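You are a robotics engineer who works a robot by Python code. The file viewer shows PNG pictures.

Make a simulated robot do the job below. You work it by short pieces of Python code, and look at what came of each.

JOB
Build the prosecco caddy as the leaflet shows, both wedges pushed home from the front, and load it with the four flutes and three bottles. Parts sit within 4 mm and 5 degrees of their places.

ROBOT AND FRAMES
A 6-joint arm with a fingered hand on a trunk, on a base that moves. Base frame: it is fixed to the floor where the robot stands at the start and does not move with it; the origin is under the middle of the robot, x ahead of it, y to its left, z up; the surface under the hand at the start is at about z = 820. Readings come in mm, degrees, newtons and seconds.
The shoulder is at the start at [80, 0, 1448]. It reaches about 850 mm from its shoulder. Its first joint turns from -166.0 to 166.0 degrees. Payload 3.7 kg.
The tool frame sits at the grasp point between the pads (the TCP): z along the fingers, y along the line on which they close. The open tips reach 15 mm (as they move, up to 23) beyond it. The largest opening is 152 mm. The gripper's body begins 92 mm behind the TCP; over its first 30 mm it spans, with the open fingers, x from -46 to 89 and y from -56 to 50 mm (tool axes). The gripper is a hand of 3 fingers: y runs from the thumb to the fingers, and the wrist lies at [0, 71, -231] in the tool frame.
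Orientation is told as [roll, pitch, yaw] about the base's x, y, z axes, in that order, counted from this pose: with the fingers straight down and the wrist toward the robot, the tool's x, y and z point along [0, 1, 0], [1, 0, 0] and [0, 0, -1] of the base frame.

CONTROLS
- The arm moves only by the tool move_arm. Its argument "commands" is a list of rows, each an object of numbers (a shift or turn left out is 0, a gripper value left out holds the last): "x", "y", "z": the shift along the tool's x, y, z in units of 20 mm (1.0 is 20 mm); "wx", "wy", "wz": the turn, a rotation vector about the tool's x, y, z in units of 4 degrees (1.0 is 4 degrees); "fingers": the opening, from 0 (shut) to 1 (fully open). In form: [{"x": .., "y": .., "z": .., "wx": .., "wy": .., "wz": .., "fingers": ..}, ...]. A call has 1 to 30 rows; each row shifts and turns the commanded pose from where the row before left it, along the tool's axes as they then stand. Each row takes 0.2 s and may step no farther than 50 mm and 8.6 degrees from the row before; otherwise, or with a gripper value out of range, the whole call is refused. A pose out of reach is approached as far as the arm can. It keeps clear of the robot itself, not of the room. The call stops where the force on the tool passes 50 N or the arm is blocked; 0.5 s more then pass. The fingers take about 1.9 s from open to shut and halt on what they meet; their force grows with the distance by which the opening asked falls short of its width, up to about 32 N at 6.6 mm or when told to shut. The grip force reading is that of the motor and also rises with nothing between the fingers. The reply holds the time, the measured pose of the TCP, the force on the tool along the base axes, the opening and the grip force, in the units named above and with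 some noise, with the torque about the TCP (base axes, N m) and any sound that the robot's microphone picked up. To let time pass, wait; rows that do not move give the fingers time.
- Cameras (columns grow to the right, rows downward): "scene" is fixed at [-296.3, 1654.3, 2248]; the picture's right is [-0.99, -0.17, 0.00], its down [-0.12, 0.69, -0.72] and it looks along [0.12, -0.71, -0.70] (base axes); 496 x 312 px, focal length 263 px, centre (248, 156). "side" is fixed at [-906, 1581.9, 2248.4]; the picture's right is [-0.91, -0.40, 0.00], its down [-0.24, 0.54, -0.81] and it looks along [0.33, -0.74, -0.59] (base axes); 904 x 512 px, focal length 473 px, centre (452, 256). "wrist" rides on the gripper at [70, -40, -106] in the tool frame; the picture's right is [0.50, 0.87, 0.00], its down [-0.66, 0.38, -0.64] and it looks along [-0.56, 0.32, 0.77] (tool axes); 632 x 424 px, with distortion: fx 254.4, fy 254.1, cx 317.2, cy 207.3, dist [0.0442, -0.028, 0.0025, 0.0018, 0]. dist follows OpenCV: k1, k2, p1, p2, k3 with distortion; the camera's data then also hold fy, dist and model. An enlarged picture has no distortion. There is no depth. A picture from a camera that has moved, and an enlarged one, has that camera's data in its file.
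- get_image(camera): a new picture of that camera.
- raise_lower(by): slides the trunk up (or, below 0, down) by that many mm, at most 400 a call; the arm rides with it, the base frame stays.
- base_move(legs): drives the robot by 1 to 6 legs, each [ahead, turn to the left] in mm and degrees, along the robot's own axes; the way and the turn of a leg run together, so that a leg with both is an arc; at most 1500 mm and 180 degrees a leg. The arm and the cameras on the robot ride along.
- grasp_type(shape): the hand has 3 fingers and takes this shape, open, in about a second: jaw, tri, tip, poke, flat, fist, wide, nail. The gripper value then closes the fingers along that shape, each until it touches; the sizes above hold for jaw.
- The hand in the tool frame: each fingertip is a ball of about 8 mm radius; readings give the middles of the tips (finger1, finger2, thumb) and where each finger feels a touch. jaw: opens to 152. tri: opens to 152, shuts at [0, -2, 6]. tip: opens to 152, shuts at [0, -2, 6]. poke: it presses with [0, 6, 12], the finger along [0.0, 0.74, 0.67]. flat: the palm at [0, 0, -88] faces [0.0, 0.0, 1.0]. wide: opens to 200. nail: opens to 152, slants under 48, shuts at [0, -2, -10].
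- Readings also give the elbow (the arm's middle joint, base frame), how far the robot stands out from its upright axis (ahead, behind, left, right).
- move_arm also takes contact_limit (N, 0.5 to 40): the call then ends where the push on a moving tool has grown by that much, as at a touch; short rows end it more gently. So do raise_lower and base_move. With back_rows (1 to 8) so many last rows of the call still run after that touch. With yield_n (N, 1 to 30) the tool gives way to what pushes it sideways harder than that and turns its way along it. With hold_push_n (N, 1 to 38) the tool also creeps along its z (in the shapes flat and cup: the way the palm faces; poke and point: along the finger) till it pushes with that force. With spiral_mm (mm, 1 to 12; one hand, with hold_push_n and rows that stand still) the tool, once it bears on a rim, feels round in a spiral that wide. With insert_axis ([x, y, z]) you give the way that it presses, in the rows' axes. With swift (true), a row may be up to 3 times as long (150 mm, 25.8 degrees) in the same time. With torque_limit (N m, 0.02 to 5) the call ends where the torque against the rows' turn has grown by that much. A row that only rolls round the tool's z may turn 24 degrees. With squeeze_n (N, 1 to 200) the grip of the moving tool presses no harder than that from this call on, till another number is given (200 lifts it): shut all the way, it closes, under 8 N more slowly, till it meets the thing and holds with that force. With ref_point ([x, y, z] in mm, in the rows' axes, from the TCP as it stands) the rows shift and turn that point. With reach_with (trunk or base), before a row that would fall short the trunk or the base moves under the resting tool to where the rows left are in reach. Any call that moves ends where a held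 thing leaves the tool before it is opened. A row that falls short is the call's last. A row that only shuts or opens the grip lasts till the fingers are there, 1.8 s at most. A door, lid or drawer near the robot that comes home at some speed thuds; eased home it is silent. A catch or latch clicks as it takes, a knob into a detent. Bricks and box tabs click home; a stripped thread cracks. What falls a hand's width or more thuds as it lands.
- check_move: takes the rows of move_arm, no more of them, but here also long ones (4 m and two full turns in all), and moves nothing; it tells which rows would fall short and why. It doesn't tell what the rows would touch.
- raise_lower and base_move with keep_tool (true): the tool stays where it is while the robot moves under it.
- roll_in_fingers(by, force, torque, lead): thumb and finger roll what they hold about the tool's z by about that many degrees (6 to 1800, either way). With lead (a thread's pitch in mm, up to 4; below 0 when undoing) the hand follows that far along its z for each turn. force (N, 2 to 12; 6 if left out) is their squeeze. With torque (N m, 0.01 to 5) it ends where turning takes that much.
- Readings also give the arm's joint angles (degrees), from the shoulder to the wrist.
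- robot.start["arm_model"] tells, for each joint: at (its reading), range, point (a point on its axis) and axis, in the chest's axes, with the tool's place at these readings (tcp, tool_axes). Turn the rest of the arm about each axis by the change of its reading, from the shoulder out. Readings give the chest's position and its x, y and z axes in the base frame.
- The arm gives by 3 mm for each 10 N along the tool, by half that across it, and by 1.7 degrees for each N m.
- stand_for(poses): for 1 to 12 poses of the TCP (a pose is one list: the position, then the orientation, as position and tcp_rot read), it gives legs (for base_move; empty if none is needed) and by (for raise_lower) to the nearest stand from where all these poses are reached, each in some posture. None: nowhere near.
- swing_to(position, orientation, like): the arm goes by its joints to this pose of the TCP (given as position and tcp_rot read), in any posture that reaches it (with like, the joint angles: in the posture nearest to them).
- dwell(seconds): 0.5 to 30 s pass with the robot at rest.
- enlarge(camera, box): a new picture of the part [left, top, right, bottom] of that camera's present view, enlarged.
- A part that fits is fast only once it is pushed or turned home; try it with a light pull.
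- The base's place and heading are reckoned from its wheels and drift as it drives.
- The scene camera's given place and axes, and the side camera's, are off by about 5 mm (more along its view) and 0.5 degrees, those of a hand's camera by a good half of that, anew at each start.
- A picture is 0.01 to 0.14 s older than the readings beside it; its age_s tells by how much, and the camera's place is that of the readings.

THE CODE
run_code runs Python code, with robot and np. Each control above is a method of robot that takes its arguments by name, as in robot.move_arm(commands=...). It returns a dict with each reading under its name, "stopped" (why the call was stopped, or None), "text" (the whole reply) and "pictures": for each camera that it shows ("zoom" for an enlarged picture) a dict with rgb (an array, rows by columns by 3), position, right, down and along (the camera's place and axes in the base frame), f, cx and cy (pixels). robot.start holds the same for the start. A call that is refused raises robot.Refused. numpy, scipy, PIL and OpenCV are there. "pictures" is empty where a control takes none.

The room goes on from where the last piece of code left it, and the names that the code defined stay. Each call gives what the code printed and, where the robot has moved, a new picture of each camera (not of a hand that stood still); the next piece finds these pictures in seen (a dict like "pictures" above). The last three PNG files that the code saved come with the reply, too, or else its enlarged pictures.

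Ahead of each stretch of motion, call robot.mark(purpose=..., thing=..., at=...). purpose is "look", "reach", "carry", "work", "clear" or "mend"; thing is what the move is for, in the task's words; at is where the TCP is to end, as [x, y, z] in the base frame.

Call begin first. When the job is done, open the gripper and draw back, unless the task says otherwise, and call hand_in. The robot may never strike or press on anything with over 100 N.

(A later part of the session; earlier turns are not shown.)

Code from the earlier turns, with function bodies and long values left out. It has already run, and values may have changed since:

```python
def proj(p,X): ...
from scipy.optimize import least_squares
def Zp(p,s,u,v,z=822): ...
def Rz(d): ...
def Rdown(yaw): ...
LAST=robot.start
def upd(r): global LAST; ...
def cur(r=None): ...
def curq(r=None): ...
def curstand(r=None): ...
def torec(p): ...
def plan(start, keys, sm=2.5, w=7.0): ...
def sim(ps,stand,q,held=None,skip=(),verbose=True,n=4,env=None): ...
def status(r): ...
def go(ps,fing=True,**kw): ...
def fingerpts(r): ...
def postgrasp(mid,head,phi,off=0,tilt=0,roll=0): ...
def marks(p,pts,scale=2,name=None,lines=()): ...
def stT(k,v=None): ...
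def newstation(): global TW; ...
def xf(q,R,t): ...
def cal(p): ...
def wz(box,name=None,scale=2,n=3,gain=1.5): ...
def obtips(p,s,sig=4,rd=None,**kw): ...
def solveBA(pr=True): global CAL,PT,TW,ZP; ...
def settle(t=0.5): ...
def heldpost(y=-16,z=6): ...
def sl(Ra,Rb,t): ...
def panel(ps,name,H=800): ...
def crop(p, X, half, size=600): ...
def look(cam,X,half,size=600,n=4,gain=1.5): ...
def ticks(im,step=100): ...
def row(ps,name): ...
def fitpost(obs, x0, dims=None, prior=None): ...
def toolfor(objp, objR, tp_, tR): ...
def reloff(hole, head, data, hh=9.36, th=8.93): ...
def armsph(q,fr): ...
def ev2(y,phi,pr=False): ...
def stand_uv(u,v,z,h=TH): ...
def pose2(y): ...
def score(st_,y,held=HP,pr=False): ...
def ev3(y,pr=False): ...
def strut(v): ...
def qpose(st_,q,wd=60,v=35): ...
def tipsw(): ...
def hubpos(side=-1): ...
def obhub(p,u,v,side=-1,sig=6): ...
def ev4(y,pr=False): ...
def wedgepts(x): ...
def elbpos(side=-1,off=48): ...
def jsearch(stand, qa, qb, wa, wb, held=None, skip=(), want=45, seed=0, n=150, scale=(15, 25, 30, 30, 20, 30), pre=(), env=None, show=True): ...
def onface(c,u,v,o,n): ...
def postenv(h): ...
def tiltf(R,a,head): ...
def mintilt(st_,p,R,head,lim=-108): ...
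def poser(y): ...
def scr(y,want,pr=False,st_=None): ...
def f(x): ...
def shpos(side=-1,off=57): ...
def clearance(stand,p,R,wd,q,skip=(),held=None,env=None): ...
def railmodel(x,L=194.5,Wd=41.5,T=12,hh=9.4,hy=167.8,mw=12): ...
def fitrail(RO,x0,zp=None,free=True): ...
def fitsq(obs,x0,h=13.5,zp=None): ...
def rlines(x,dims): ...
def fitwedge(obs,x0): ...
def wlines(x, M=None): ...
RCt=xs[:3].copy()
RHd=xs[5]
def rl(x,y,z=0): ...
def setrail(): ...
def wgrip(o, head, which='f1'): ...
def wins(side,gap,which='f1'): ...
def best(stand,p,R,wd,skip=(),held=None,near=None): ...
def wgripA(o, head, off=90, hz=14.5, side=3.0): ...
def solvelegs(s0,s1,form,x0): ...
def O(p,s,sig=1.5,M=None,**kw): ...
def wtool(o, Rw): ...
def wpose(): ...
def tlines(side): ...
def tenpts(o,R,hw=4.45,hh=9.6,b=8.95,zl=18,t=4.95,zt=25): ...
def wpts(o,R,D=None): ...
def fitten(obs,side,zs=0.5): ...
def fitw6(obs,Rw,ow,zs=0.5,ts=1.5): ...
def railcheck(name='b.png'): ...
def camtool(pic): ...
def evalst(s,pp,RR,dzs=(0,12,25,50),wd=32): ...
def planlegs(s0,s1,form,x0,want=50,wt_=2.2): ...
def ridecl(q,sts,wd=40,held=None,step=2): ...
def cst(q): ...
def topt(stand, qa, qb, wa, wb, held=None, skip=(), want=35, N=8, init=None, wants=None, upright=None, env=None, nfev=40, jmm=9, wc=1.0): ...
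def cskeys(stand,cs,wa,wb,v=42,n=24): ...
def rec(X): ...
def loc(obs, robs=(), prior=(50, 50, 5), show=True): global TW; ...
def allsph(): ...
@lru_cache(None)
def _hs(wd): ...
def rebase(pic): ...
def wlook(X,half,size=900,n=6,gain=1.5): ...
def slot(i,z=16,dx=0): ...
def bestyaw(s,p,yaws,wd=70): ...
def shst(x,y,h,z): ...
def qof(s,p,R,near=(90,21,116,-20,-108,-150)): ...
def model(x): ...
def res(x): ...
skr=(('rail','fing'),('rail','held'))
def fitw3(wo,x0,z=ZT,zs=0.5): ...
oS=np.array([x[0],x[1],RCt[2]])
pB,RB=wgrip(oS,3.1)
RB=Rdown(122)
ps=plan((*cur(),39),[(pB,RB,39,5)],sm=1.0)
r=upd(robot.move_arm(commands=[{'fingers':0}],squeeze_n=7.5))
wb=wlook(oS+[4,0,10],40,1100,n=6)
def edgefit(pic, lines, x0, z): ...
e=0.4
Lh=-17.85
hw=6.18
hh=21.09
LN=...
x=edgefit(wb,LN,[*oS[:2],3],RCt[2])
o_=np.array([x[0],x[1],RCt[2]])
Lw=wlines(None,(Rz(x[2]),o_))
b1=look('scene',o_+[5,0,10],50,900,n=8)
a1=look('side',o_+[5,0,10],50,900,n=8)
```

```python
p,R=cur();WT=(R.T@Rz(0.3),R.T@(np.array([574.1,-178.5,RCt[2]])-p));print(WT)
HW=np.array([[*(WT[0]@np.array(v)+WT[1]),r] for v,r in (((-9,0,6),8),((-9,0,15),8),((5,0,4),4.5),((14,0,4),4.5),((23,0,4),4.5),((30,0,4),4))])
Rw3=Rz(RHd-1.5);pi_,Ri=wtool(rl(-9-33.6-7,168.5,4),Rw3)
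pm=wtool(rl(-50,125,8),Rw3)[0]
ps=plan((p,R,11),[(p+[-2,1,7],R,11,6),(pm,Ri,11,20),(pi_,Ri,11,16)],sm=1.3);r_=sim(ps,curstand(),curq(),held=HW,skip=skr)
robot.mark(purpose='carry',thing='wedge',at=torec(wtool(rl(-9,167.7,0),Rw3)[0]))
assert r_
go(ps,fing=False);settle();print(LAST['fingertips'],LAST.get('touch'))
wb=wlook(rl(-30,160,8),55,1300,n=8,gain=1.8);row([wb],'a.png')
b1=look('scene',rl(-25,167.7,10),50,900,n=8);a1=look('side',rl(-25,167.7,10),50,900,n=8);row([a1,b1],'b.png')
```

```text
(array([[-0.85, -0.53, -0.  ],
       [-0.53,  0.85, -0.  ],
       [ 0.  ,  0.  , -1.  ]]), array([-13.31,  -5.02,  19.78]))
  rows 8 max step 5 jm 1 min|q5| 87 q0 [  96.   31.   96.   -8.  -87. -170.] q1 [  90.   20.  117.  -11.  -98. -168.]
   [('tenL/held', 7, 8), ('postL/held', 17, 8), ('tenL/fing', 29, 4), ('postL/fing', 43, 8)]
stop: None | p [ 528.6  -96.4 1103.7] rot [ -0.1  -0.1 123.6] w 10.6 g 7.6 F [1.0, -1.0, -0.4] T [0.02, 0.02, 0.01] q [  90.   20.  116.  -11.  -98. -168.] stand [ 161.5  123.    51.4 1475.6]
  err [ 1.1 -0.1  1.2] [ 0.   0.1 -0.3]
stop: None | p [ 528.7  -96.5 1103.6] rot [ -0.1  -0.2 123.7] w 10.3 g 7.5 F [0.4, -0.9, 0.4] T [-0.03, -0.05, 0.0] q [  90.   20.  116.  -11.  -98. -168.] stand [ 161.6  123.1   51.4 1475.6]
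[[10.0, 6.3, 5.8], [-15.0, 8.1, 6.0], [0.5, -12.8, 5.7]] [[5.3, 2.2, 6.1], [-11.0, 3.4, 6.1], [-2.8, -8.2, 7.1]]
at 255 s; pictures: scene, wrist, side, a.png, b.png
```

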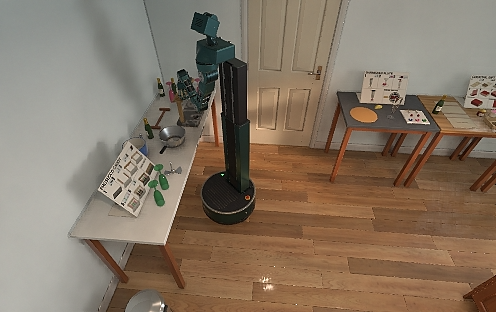

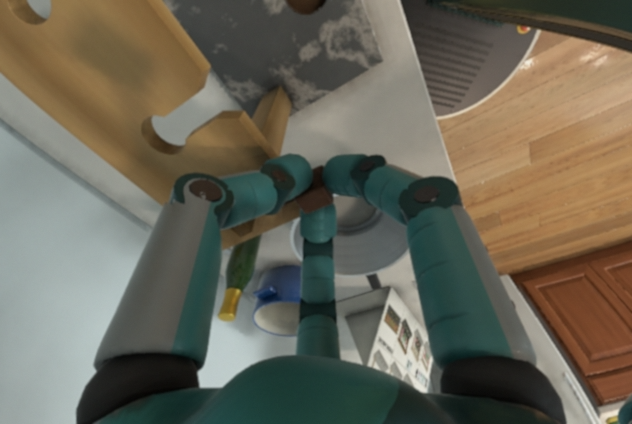

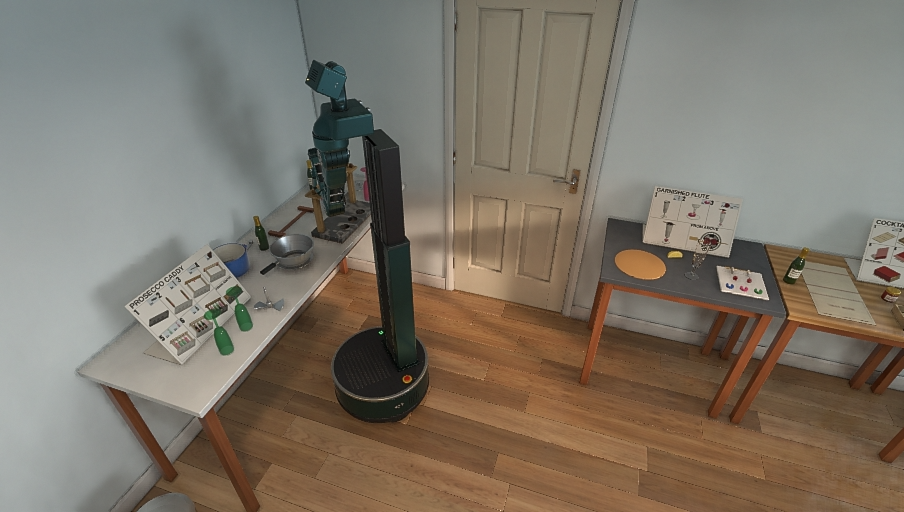

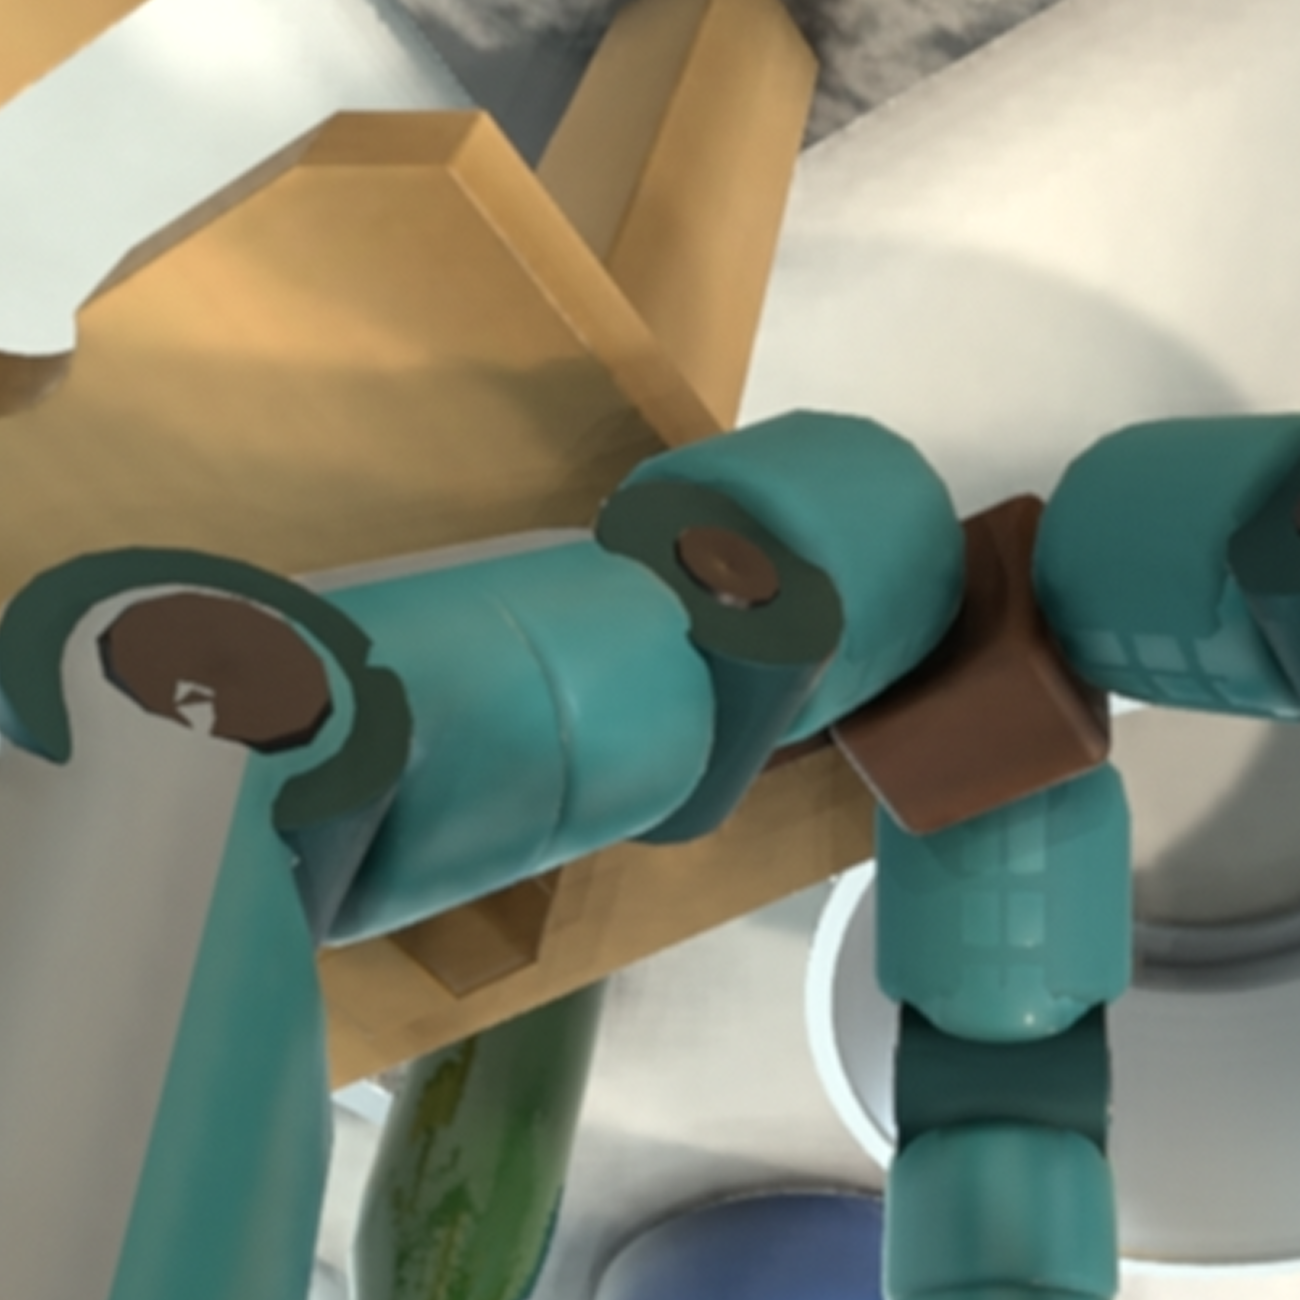

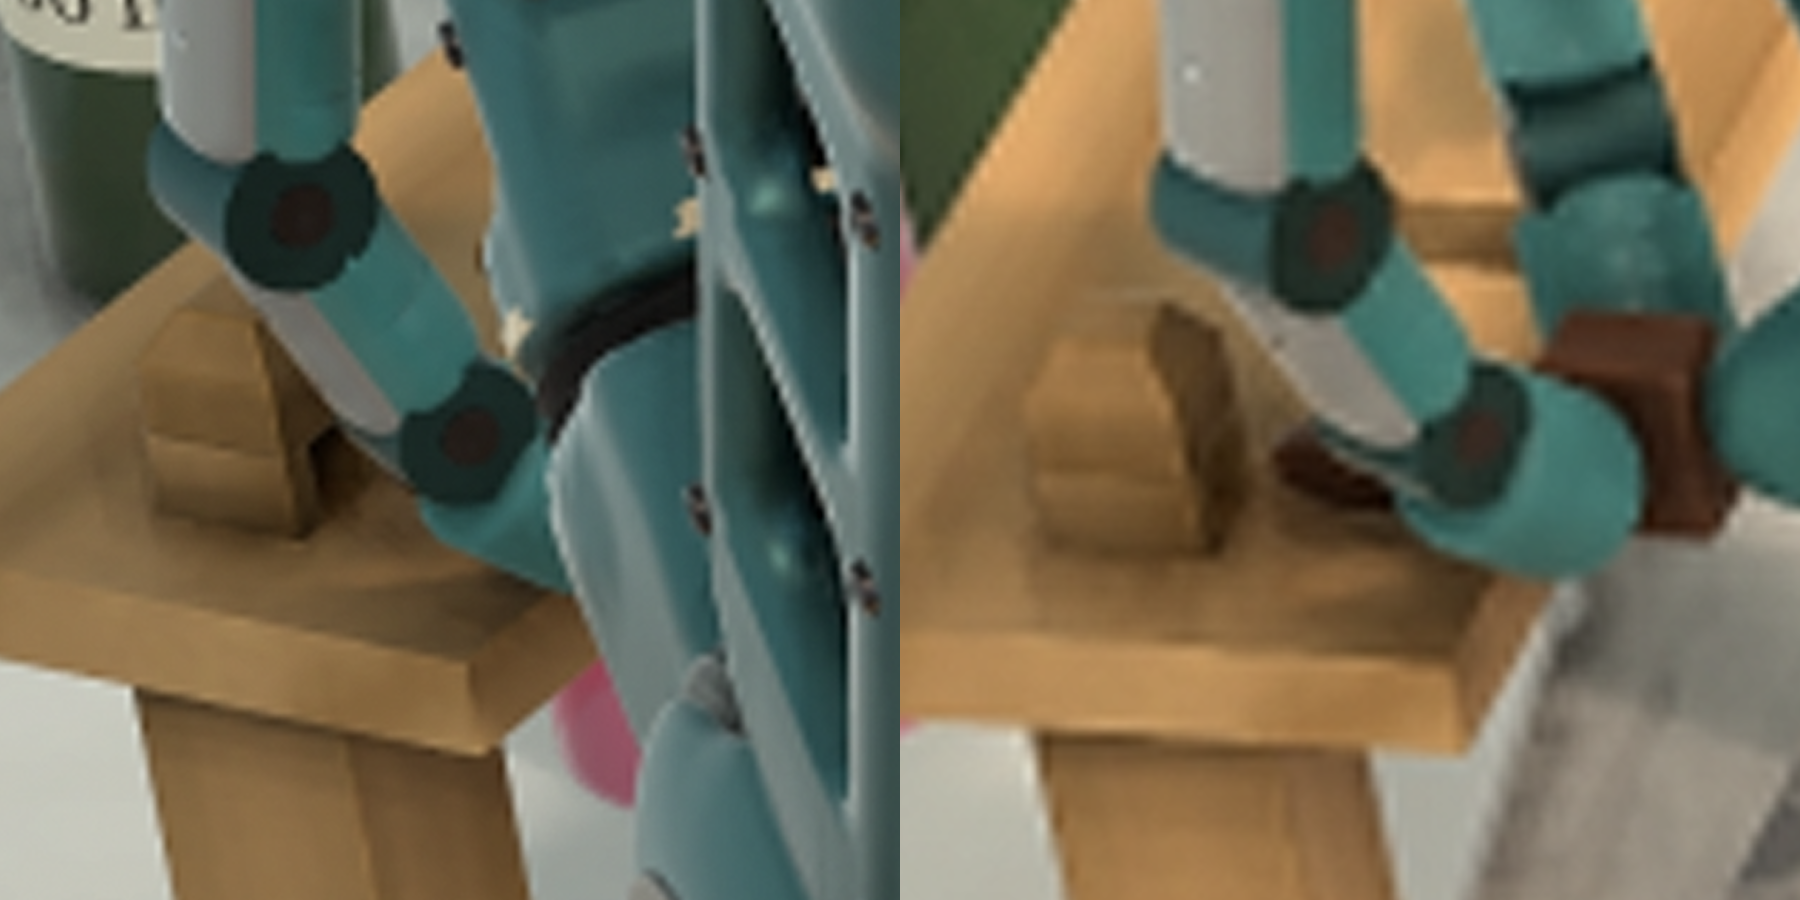

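```python
def rf(X): return np.round(Rz(-RHd)@(np.asarray(X)-RCt),1)
print('m1lt',rf(Zp(wb,1,449,165,RCt[2])),'e1l',rf(Zp(wb,1,300,166,RCt[2])),'s1l',rf(Zp(wb,1,76,316,RCt[2])),'end',rf(Zp(wb,1,332,1092,RCt[2])),rf(Zp(wb,1,873,857,RCt[2])))
print('1FL',rf(Zp(wb,1,536,961,RCt[2]+18.5)),'2FL',rf(Zp(wb,1,461,997,RCt[2]+24.7)))
Rw,ow=wpose();print('pred',rf(ow),rf(ow+Rw@[33.6,0,3.6]),np.degrees(np.arctan2(Rw[1,0],Rw[0,0]))-RHd)
LN=[((-1,hw-e,hh-e),(Lh,hw-e,hh-e),[(935,833),(1095,766)]),((-e,-hw,hh-e),(-e,hw,hh-e),[(835,738),(902,823)]),((0,3.84,8),(26,3.84,8),[(765,772),(828,747)]),((0,-hw+e,e),(Lh,-hw+e,e),[(968,519),(1020,496)])]
x=edgefit(wb,LN,[*ow[:2],2],ow[2]);o_=np.r_[x[:2],ow[2]];print(rf(o_),x[2]-RHd,rf(o_+Rz(x[2])@[33.6,0,3.6]))
L=wlines(None,(Rz(x[2]),o_))+tlines(1);row([marks(wb,{},1,lines=L)],'a.png');row([marks(a1,{},1,lines=L),marks(b1,{},1,lines=L)],'b.png')
```

```text
m1lt [-41.  119.9   0. ] e1l [-31.4 114.6   0. ] s1l [ -7.8 114.8   0. ] end [ 39.9 194.2   0. ] [-31.4 193.9   0. ]
1FL [ -8.4 175.9  18.5] 2FL [ -5.1 171.7  24.7]
pred [-48.5 168.2   5.1] [-14.9 167.2   8.5] -1.7126917552436767
[ 4.5  3.3  0.6 -0.6  1.5  0.7 -2.9 -2.6]
[-48.6 168.1   5.1] -1.671684212465931 [-15.  167.1   8.7]
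at 255 s; pictures: a.png, b.png
```

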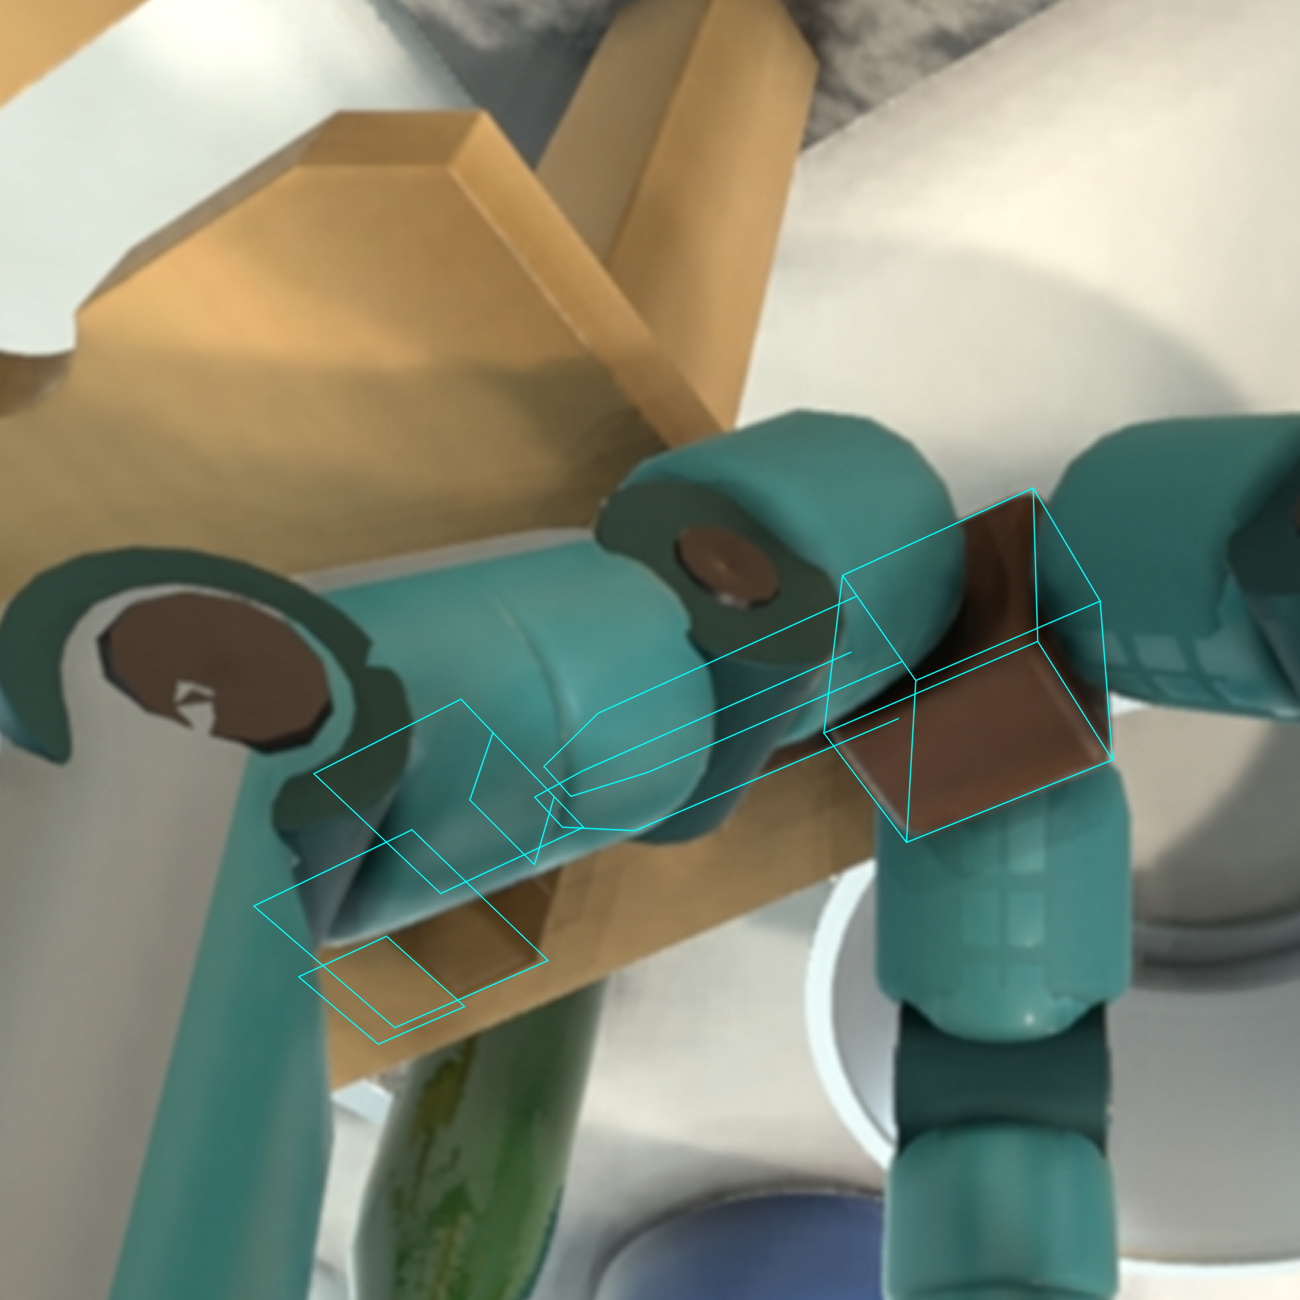

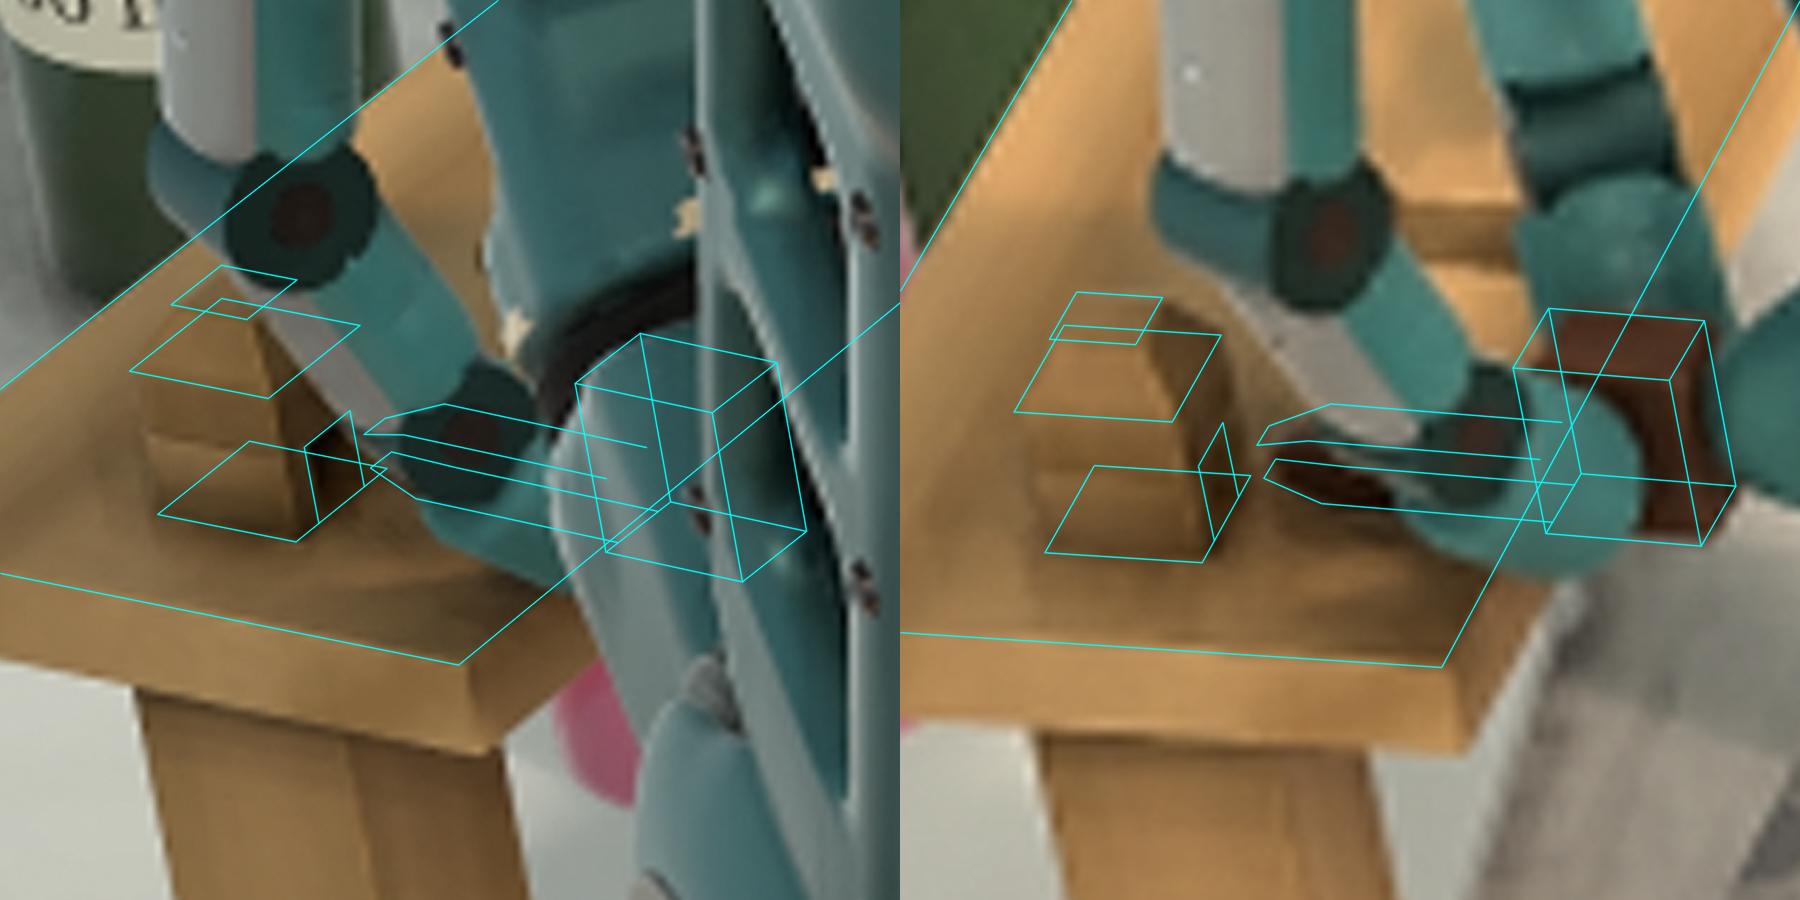

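```python
p,R=cur();F=Rz(RHd);o0=np.array([-48.6,168.1,5.1])
way=[(-47,168.1,3.0),(-45,168.05,1.6),(-42,168,1.3)]+[(x_,167.9-(x_+42)/33*0.9,1.2) for x_ in np.arange(-38,-1,4.)]
ps=[(p,R,11)]+[(p+F@(np.array(w)-o0),R,11) for w in way]
robot.mark(purpose='work',thing='wedge',at=torec(ps[-3][0]))
r=go(ps,fing=False,contact_limit=4);settle();print(LAST['fingertips'],LAST.get('touch'),LAST['mean force'],F.T@(cur()[0]-p)+o0)
wb=wlook(rl(-10,160,8),55,1100,n=8,gain=1.8);row([wb],'a.png')
b1=look('scene',rl(-5,167.7,10),50,900,n=8);a1=look('side',rl(-5,167.7,10),50,900,n=8);L=tlines(1);row([marks(a1,{},1,lines=L[-1:]),marks(b1,{},1,lines=L[-1:])],'b.png')
```

```text
stop: None | p [ 575.3  -95.8 1100.5] rot [ -0.1  -0.2 123.7] w 12.3 g 8.2 F [0.2, -0.6, 0.0] T [0.0, 0.01, 0.05] q [  86.   25.  107.  -14.  -94. -164.] stand [ 161.6  123.1   51.4 1475.6]
  err [-0.  -0.7  0.8] [0. 0. 0.]
stop: None | p [ 575.2  -95.8 1100.4] rot [ -0.2  -0.2 123.7] w 12.0 g 7.7 F [-0.8, 0.0, 0.4] T [0.02, -0.01, -0.03] q [  86.   25.  107.  -14.  -94. -164.] stand [ 161.7  123.1   51.4 1475.6]
[[11.8, 5.4, 4.3], [-15.0, 8.1, 6.0], [0.5, -12.8, 5.7]] [[5.2, 3.1, 5.0], [-11.1, 2.7, 7.0], [-3.2, -8.1, 6.9]] [-0.14, 0.45, 0.12] [ -2.14 166.16   1.9 ]
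at 259 s; pictures: scene, wrist, side, a.png, b.png
```

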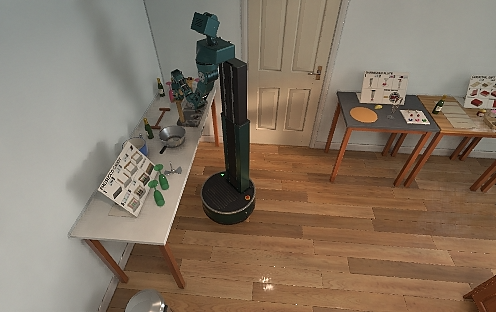

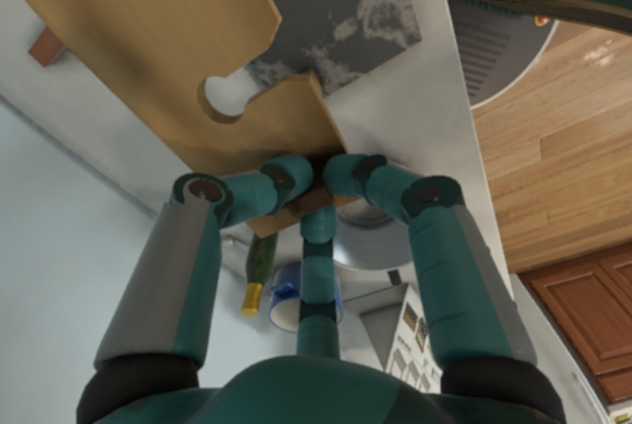

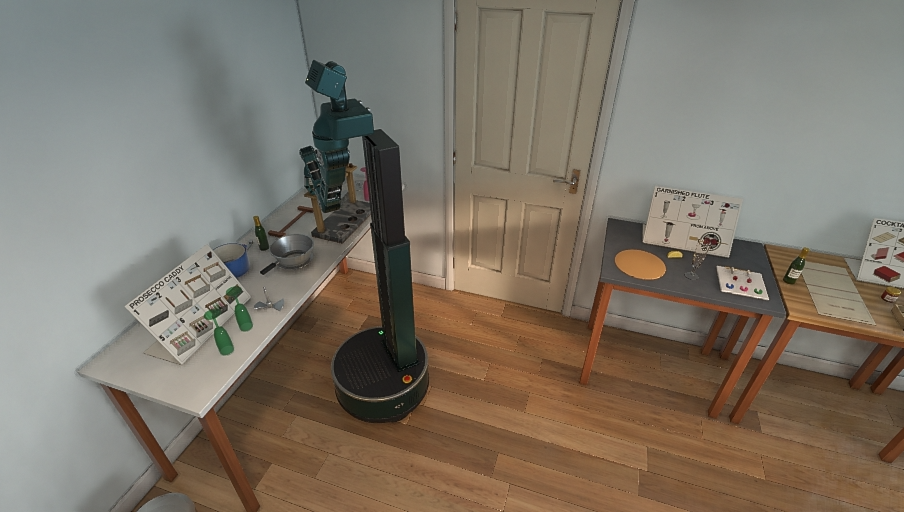

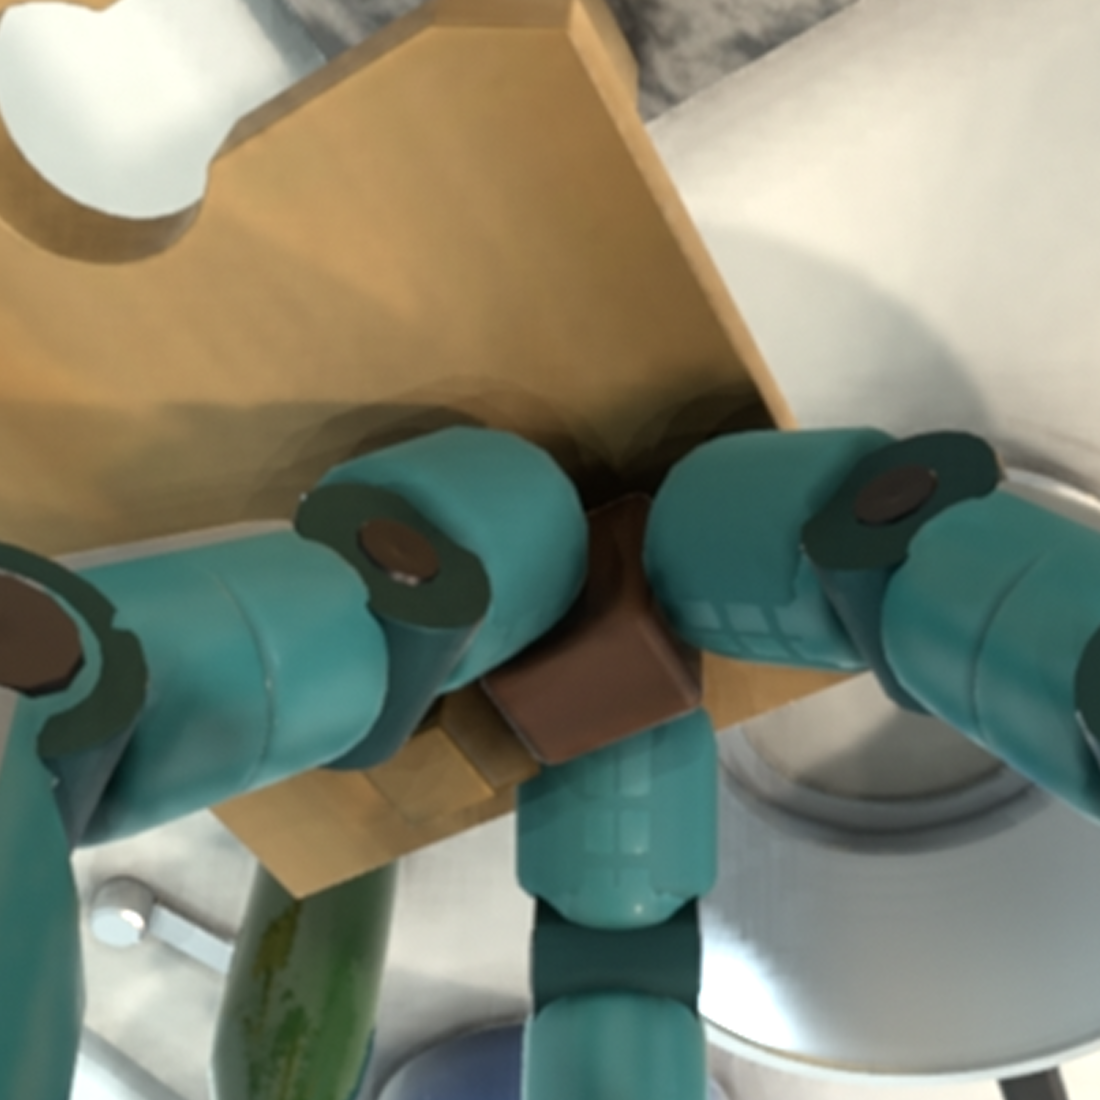

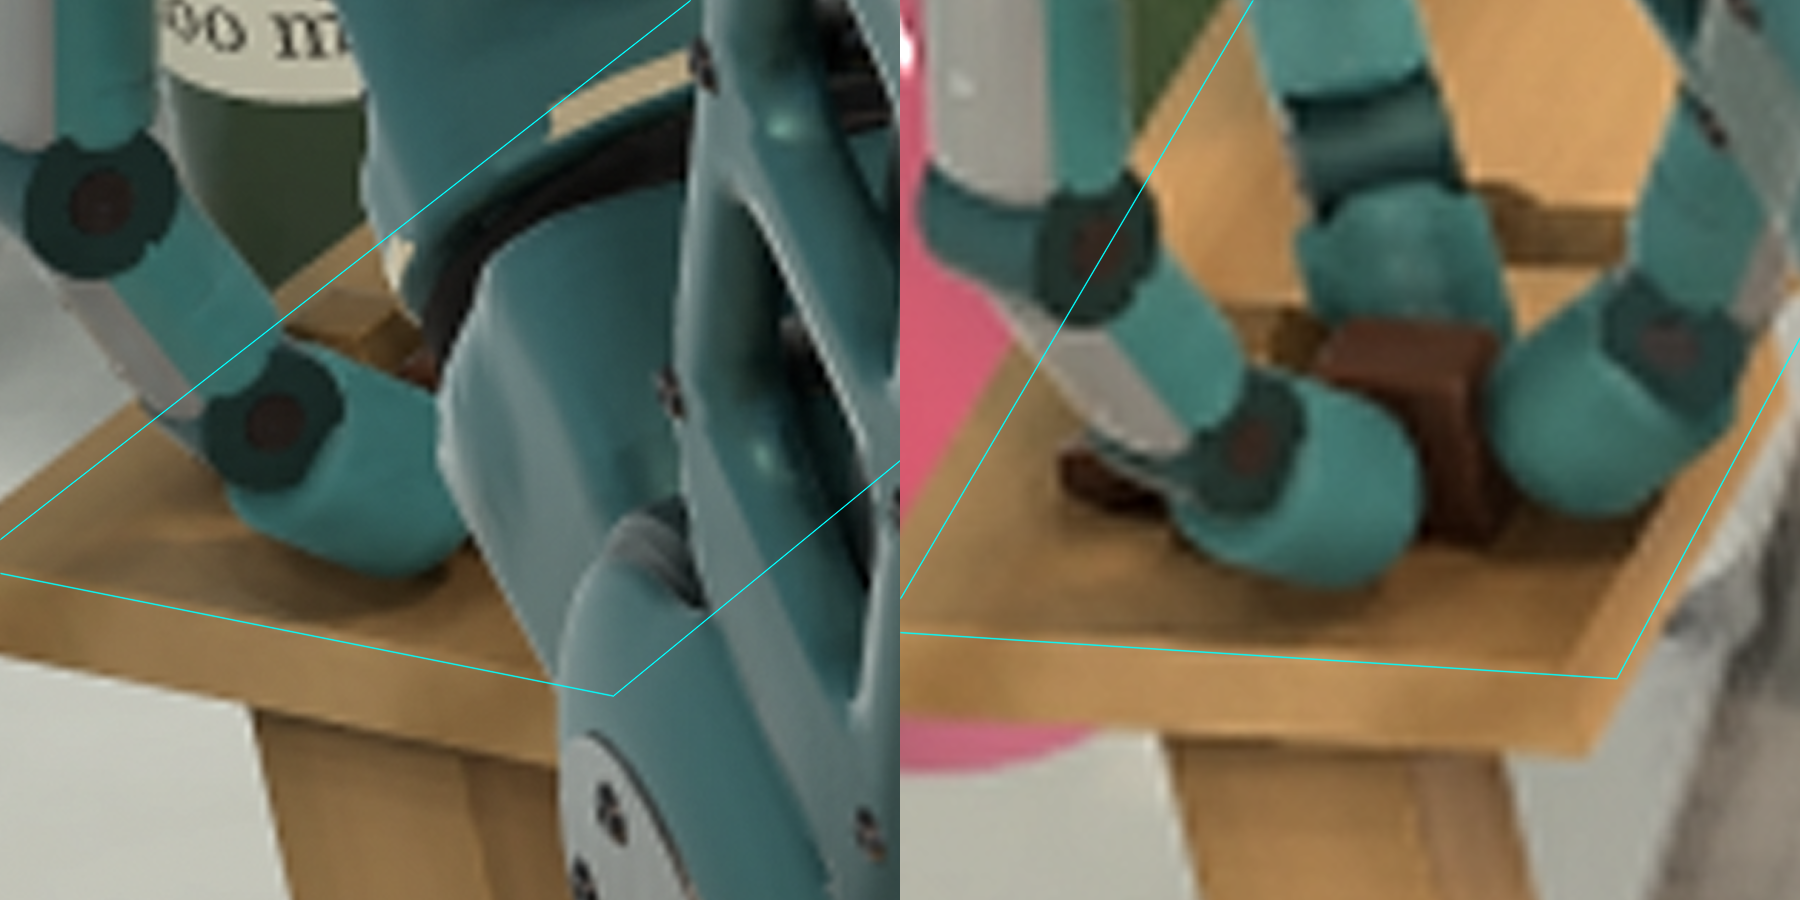

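```python
p,R=cur();pq=p.copy()
ps=[(p+F@[2.0*i,0,0.1*i],R,11) for i in range(8)]
r=go(ps,fing=False,contact_limit=6);print(r['text'][-200:]);settle();print(LAST['fingertips'],LAST.get('touch'),LAST['mean force'],F.T@(cur()[0]-p))
wb=wlook(rl(0,160,8),45,1100,n=8,gain=1.8);row([wb],'a.png');a,b=railcheck()
```

```text
stop: stopped in row 6: the force on the tool changed by as much as was asked; the commanded pose now lies on the row's line, as far along as the tool got | p [ 577.7  -94.5 1099.7] rot [  0.2  -0.3 123.6] w 11.5 g 7.0 F [-4.0, -0.1, 0.1] T [0.0, 0.05, 0.06] q [  85.   26.  106.  -14.  -94. -164.] stand [ 159.2  123.9   51.4 1475.5]
  err [-11.4   0.4  -1.4] [-0.1  0.4 -0.1]
[-0.7685, 0.6399, -0.0008], [-0.0009, 0.0001, 1.0]]
stopped in row 6: the force on the tool changed by as much as was asked; the commanded pose now lies on the row's line, as far along as the tool got
stop: None | p [ 577.9  -94.5 1099.7] rot [  0.2  -0.3 123.6] w 12.0 g 8.0 F [-3.6, 0.1, 0.2] T [0.0, 0.03, 0.05] q [  85.   26.  106.  -14.  -94. -163.] stand [ 159.3  123.8   51.4 1475.4]
[[11.3, 6.2, 6.4], [-15.0, 8.1, 6.0], [0.5, -12.8, 5.7]] [[4.7, 2.9, 6.2], [-11.8, 3.4, 5.8], [-2.6, -7.6, 6.8]] [-3.48, 0.5, 0.55] [ 2.84  1.09 -0.7 ]
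at 261 s; pictures: scene, wrist, side, a.png, b.png
```

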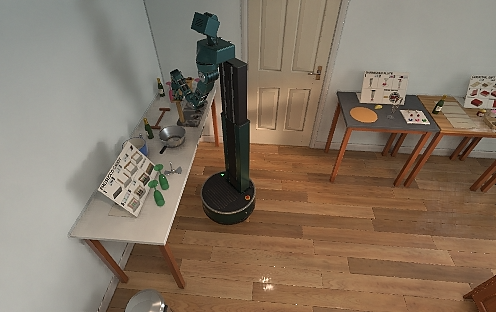

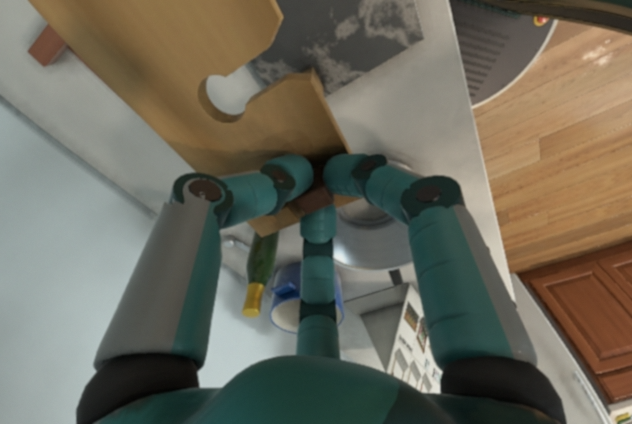

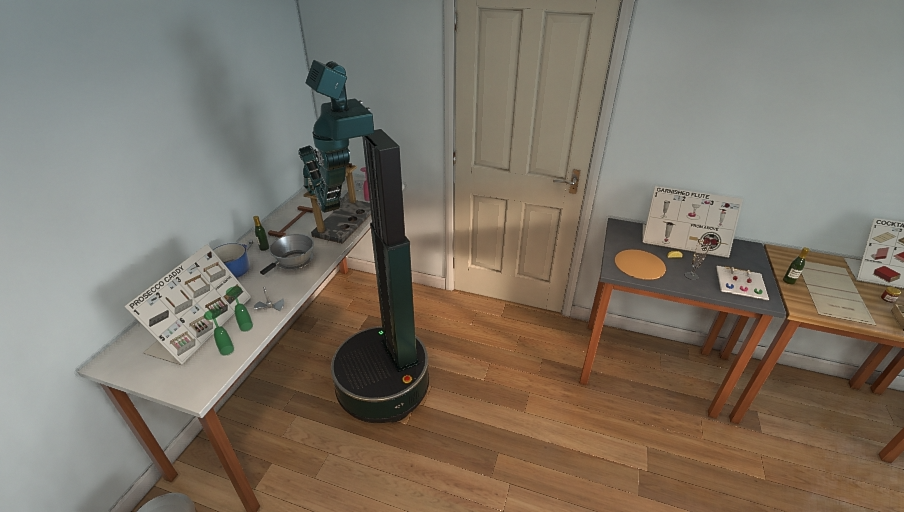

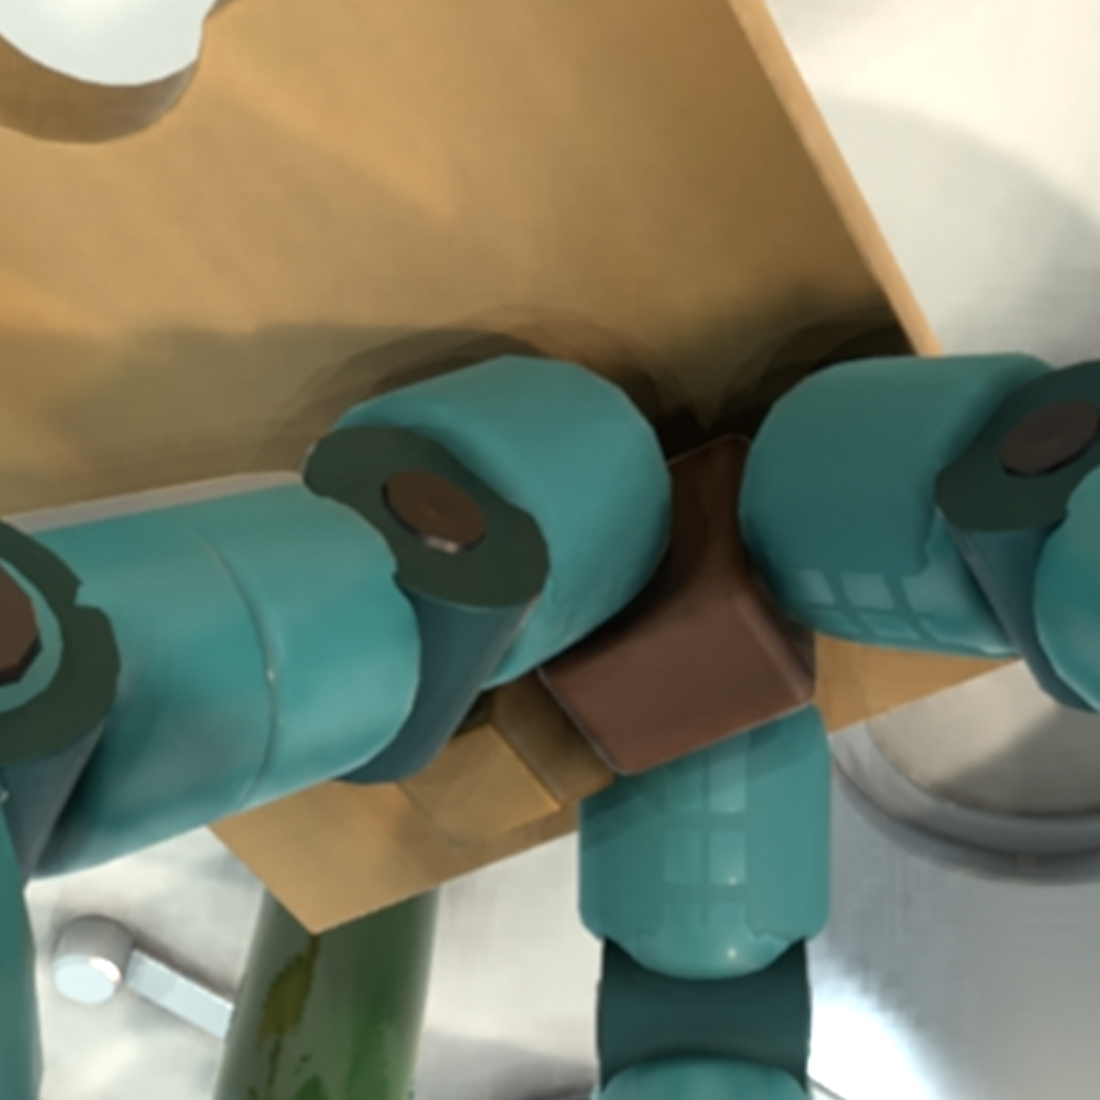

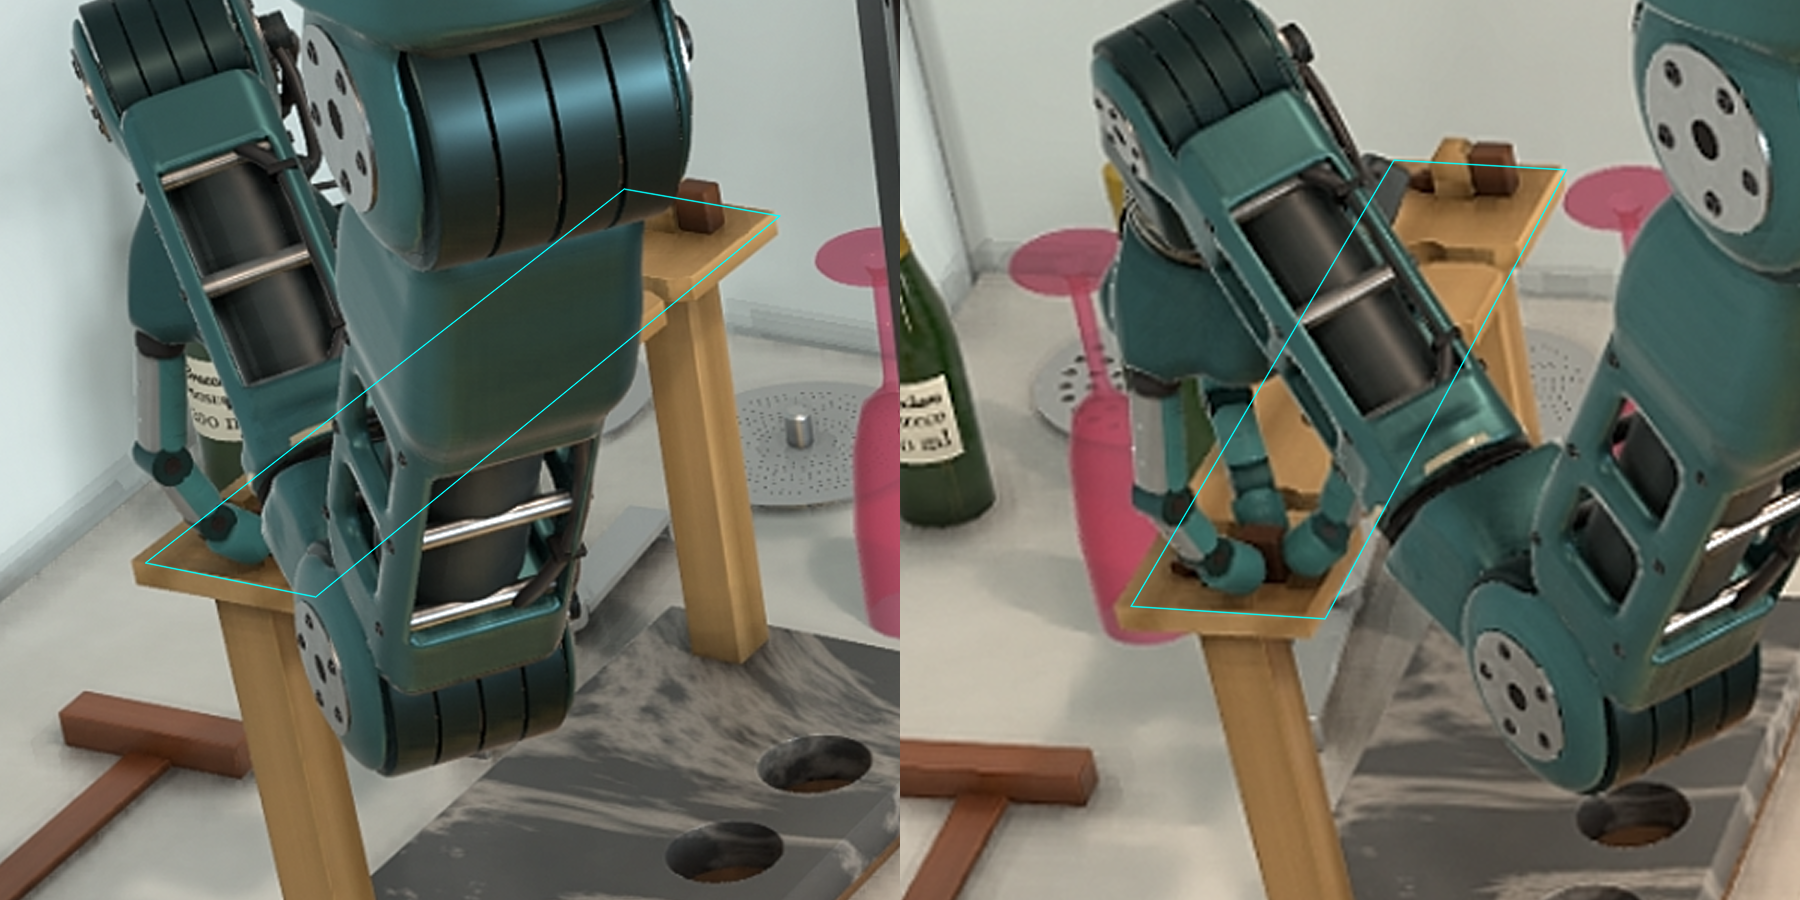

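```python
p,R=cur()
ps=[(p+F@[-2.5*i,0,0],R,11) for i in range(7)]
r=go(ps,fing=False,contact_limit=7);settle();print(LAST['fingertips'],LAST.get('touch'),LAST['mean force'],F.T@(cur()[0]-pq))
wb=wlook(rl(-12,160,8),45,1100,n=8,gain=1.8);row([wb],'a.png');a,b=railcheck()
```

```text
stop: None | p [ 564.1  -96.5 1098.7] rot [  0.1  -0.3 123.6] w 11.9 g 6.6 F [-0.8, -1.3, 0.5] T [-0.01, 0.01, -0.03] q [  87.   24.  109.  -13.  -95. -165.] stand [ 161.3  123.7   51.4 1475.6]
  err [ 1.1 -1.1 -1. ] [ 0.1 -0.1 -0. ]
stop: None | p [ 564.3  -96.4 1098.5] rot [  0.1  -0.3 123.6] w 12.6 g 7.7 F [0.6, 0.5, 0.4] T [0.0, 0.0, 0.01] q [  87.   24.  109.  -13.  -95. -165.] stand [ 161.5  123.7   51.4 1475.6]
[[10.7, 6.2, 4.7], [-15.0, 8.1, 6.0], [0.5, -12.8, 5.7]] [[4.2, 2.5, 5.0], [-10.7, 2.3, 6.6], [-2.8, -7.4, 5.7]] [0.07, 0.06, -0.2] [-10.91   0.01  -1.9 ]
at 263 s; pictures: scene, wrist, side, a.png, b.png
```

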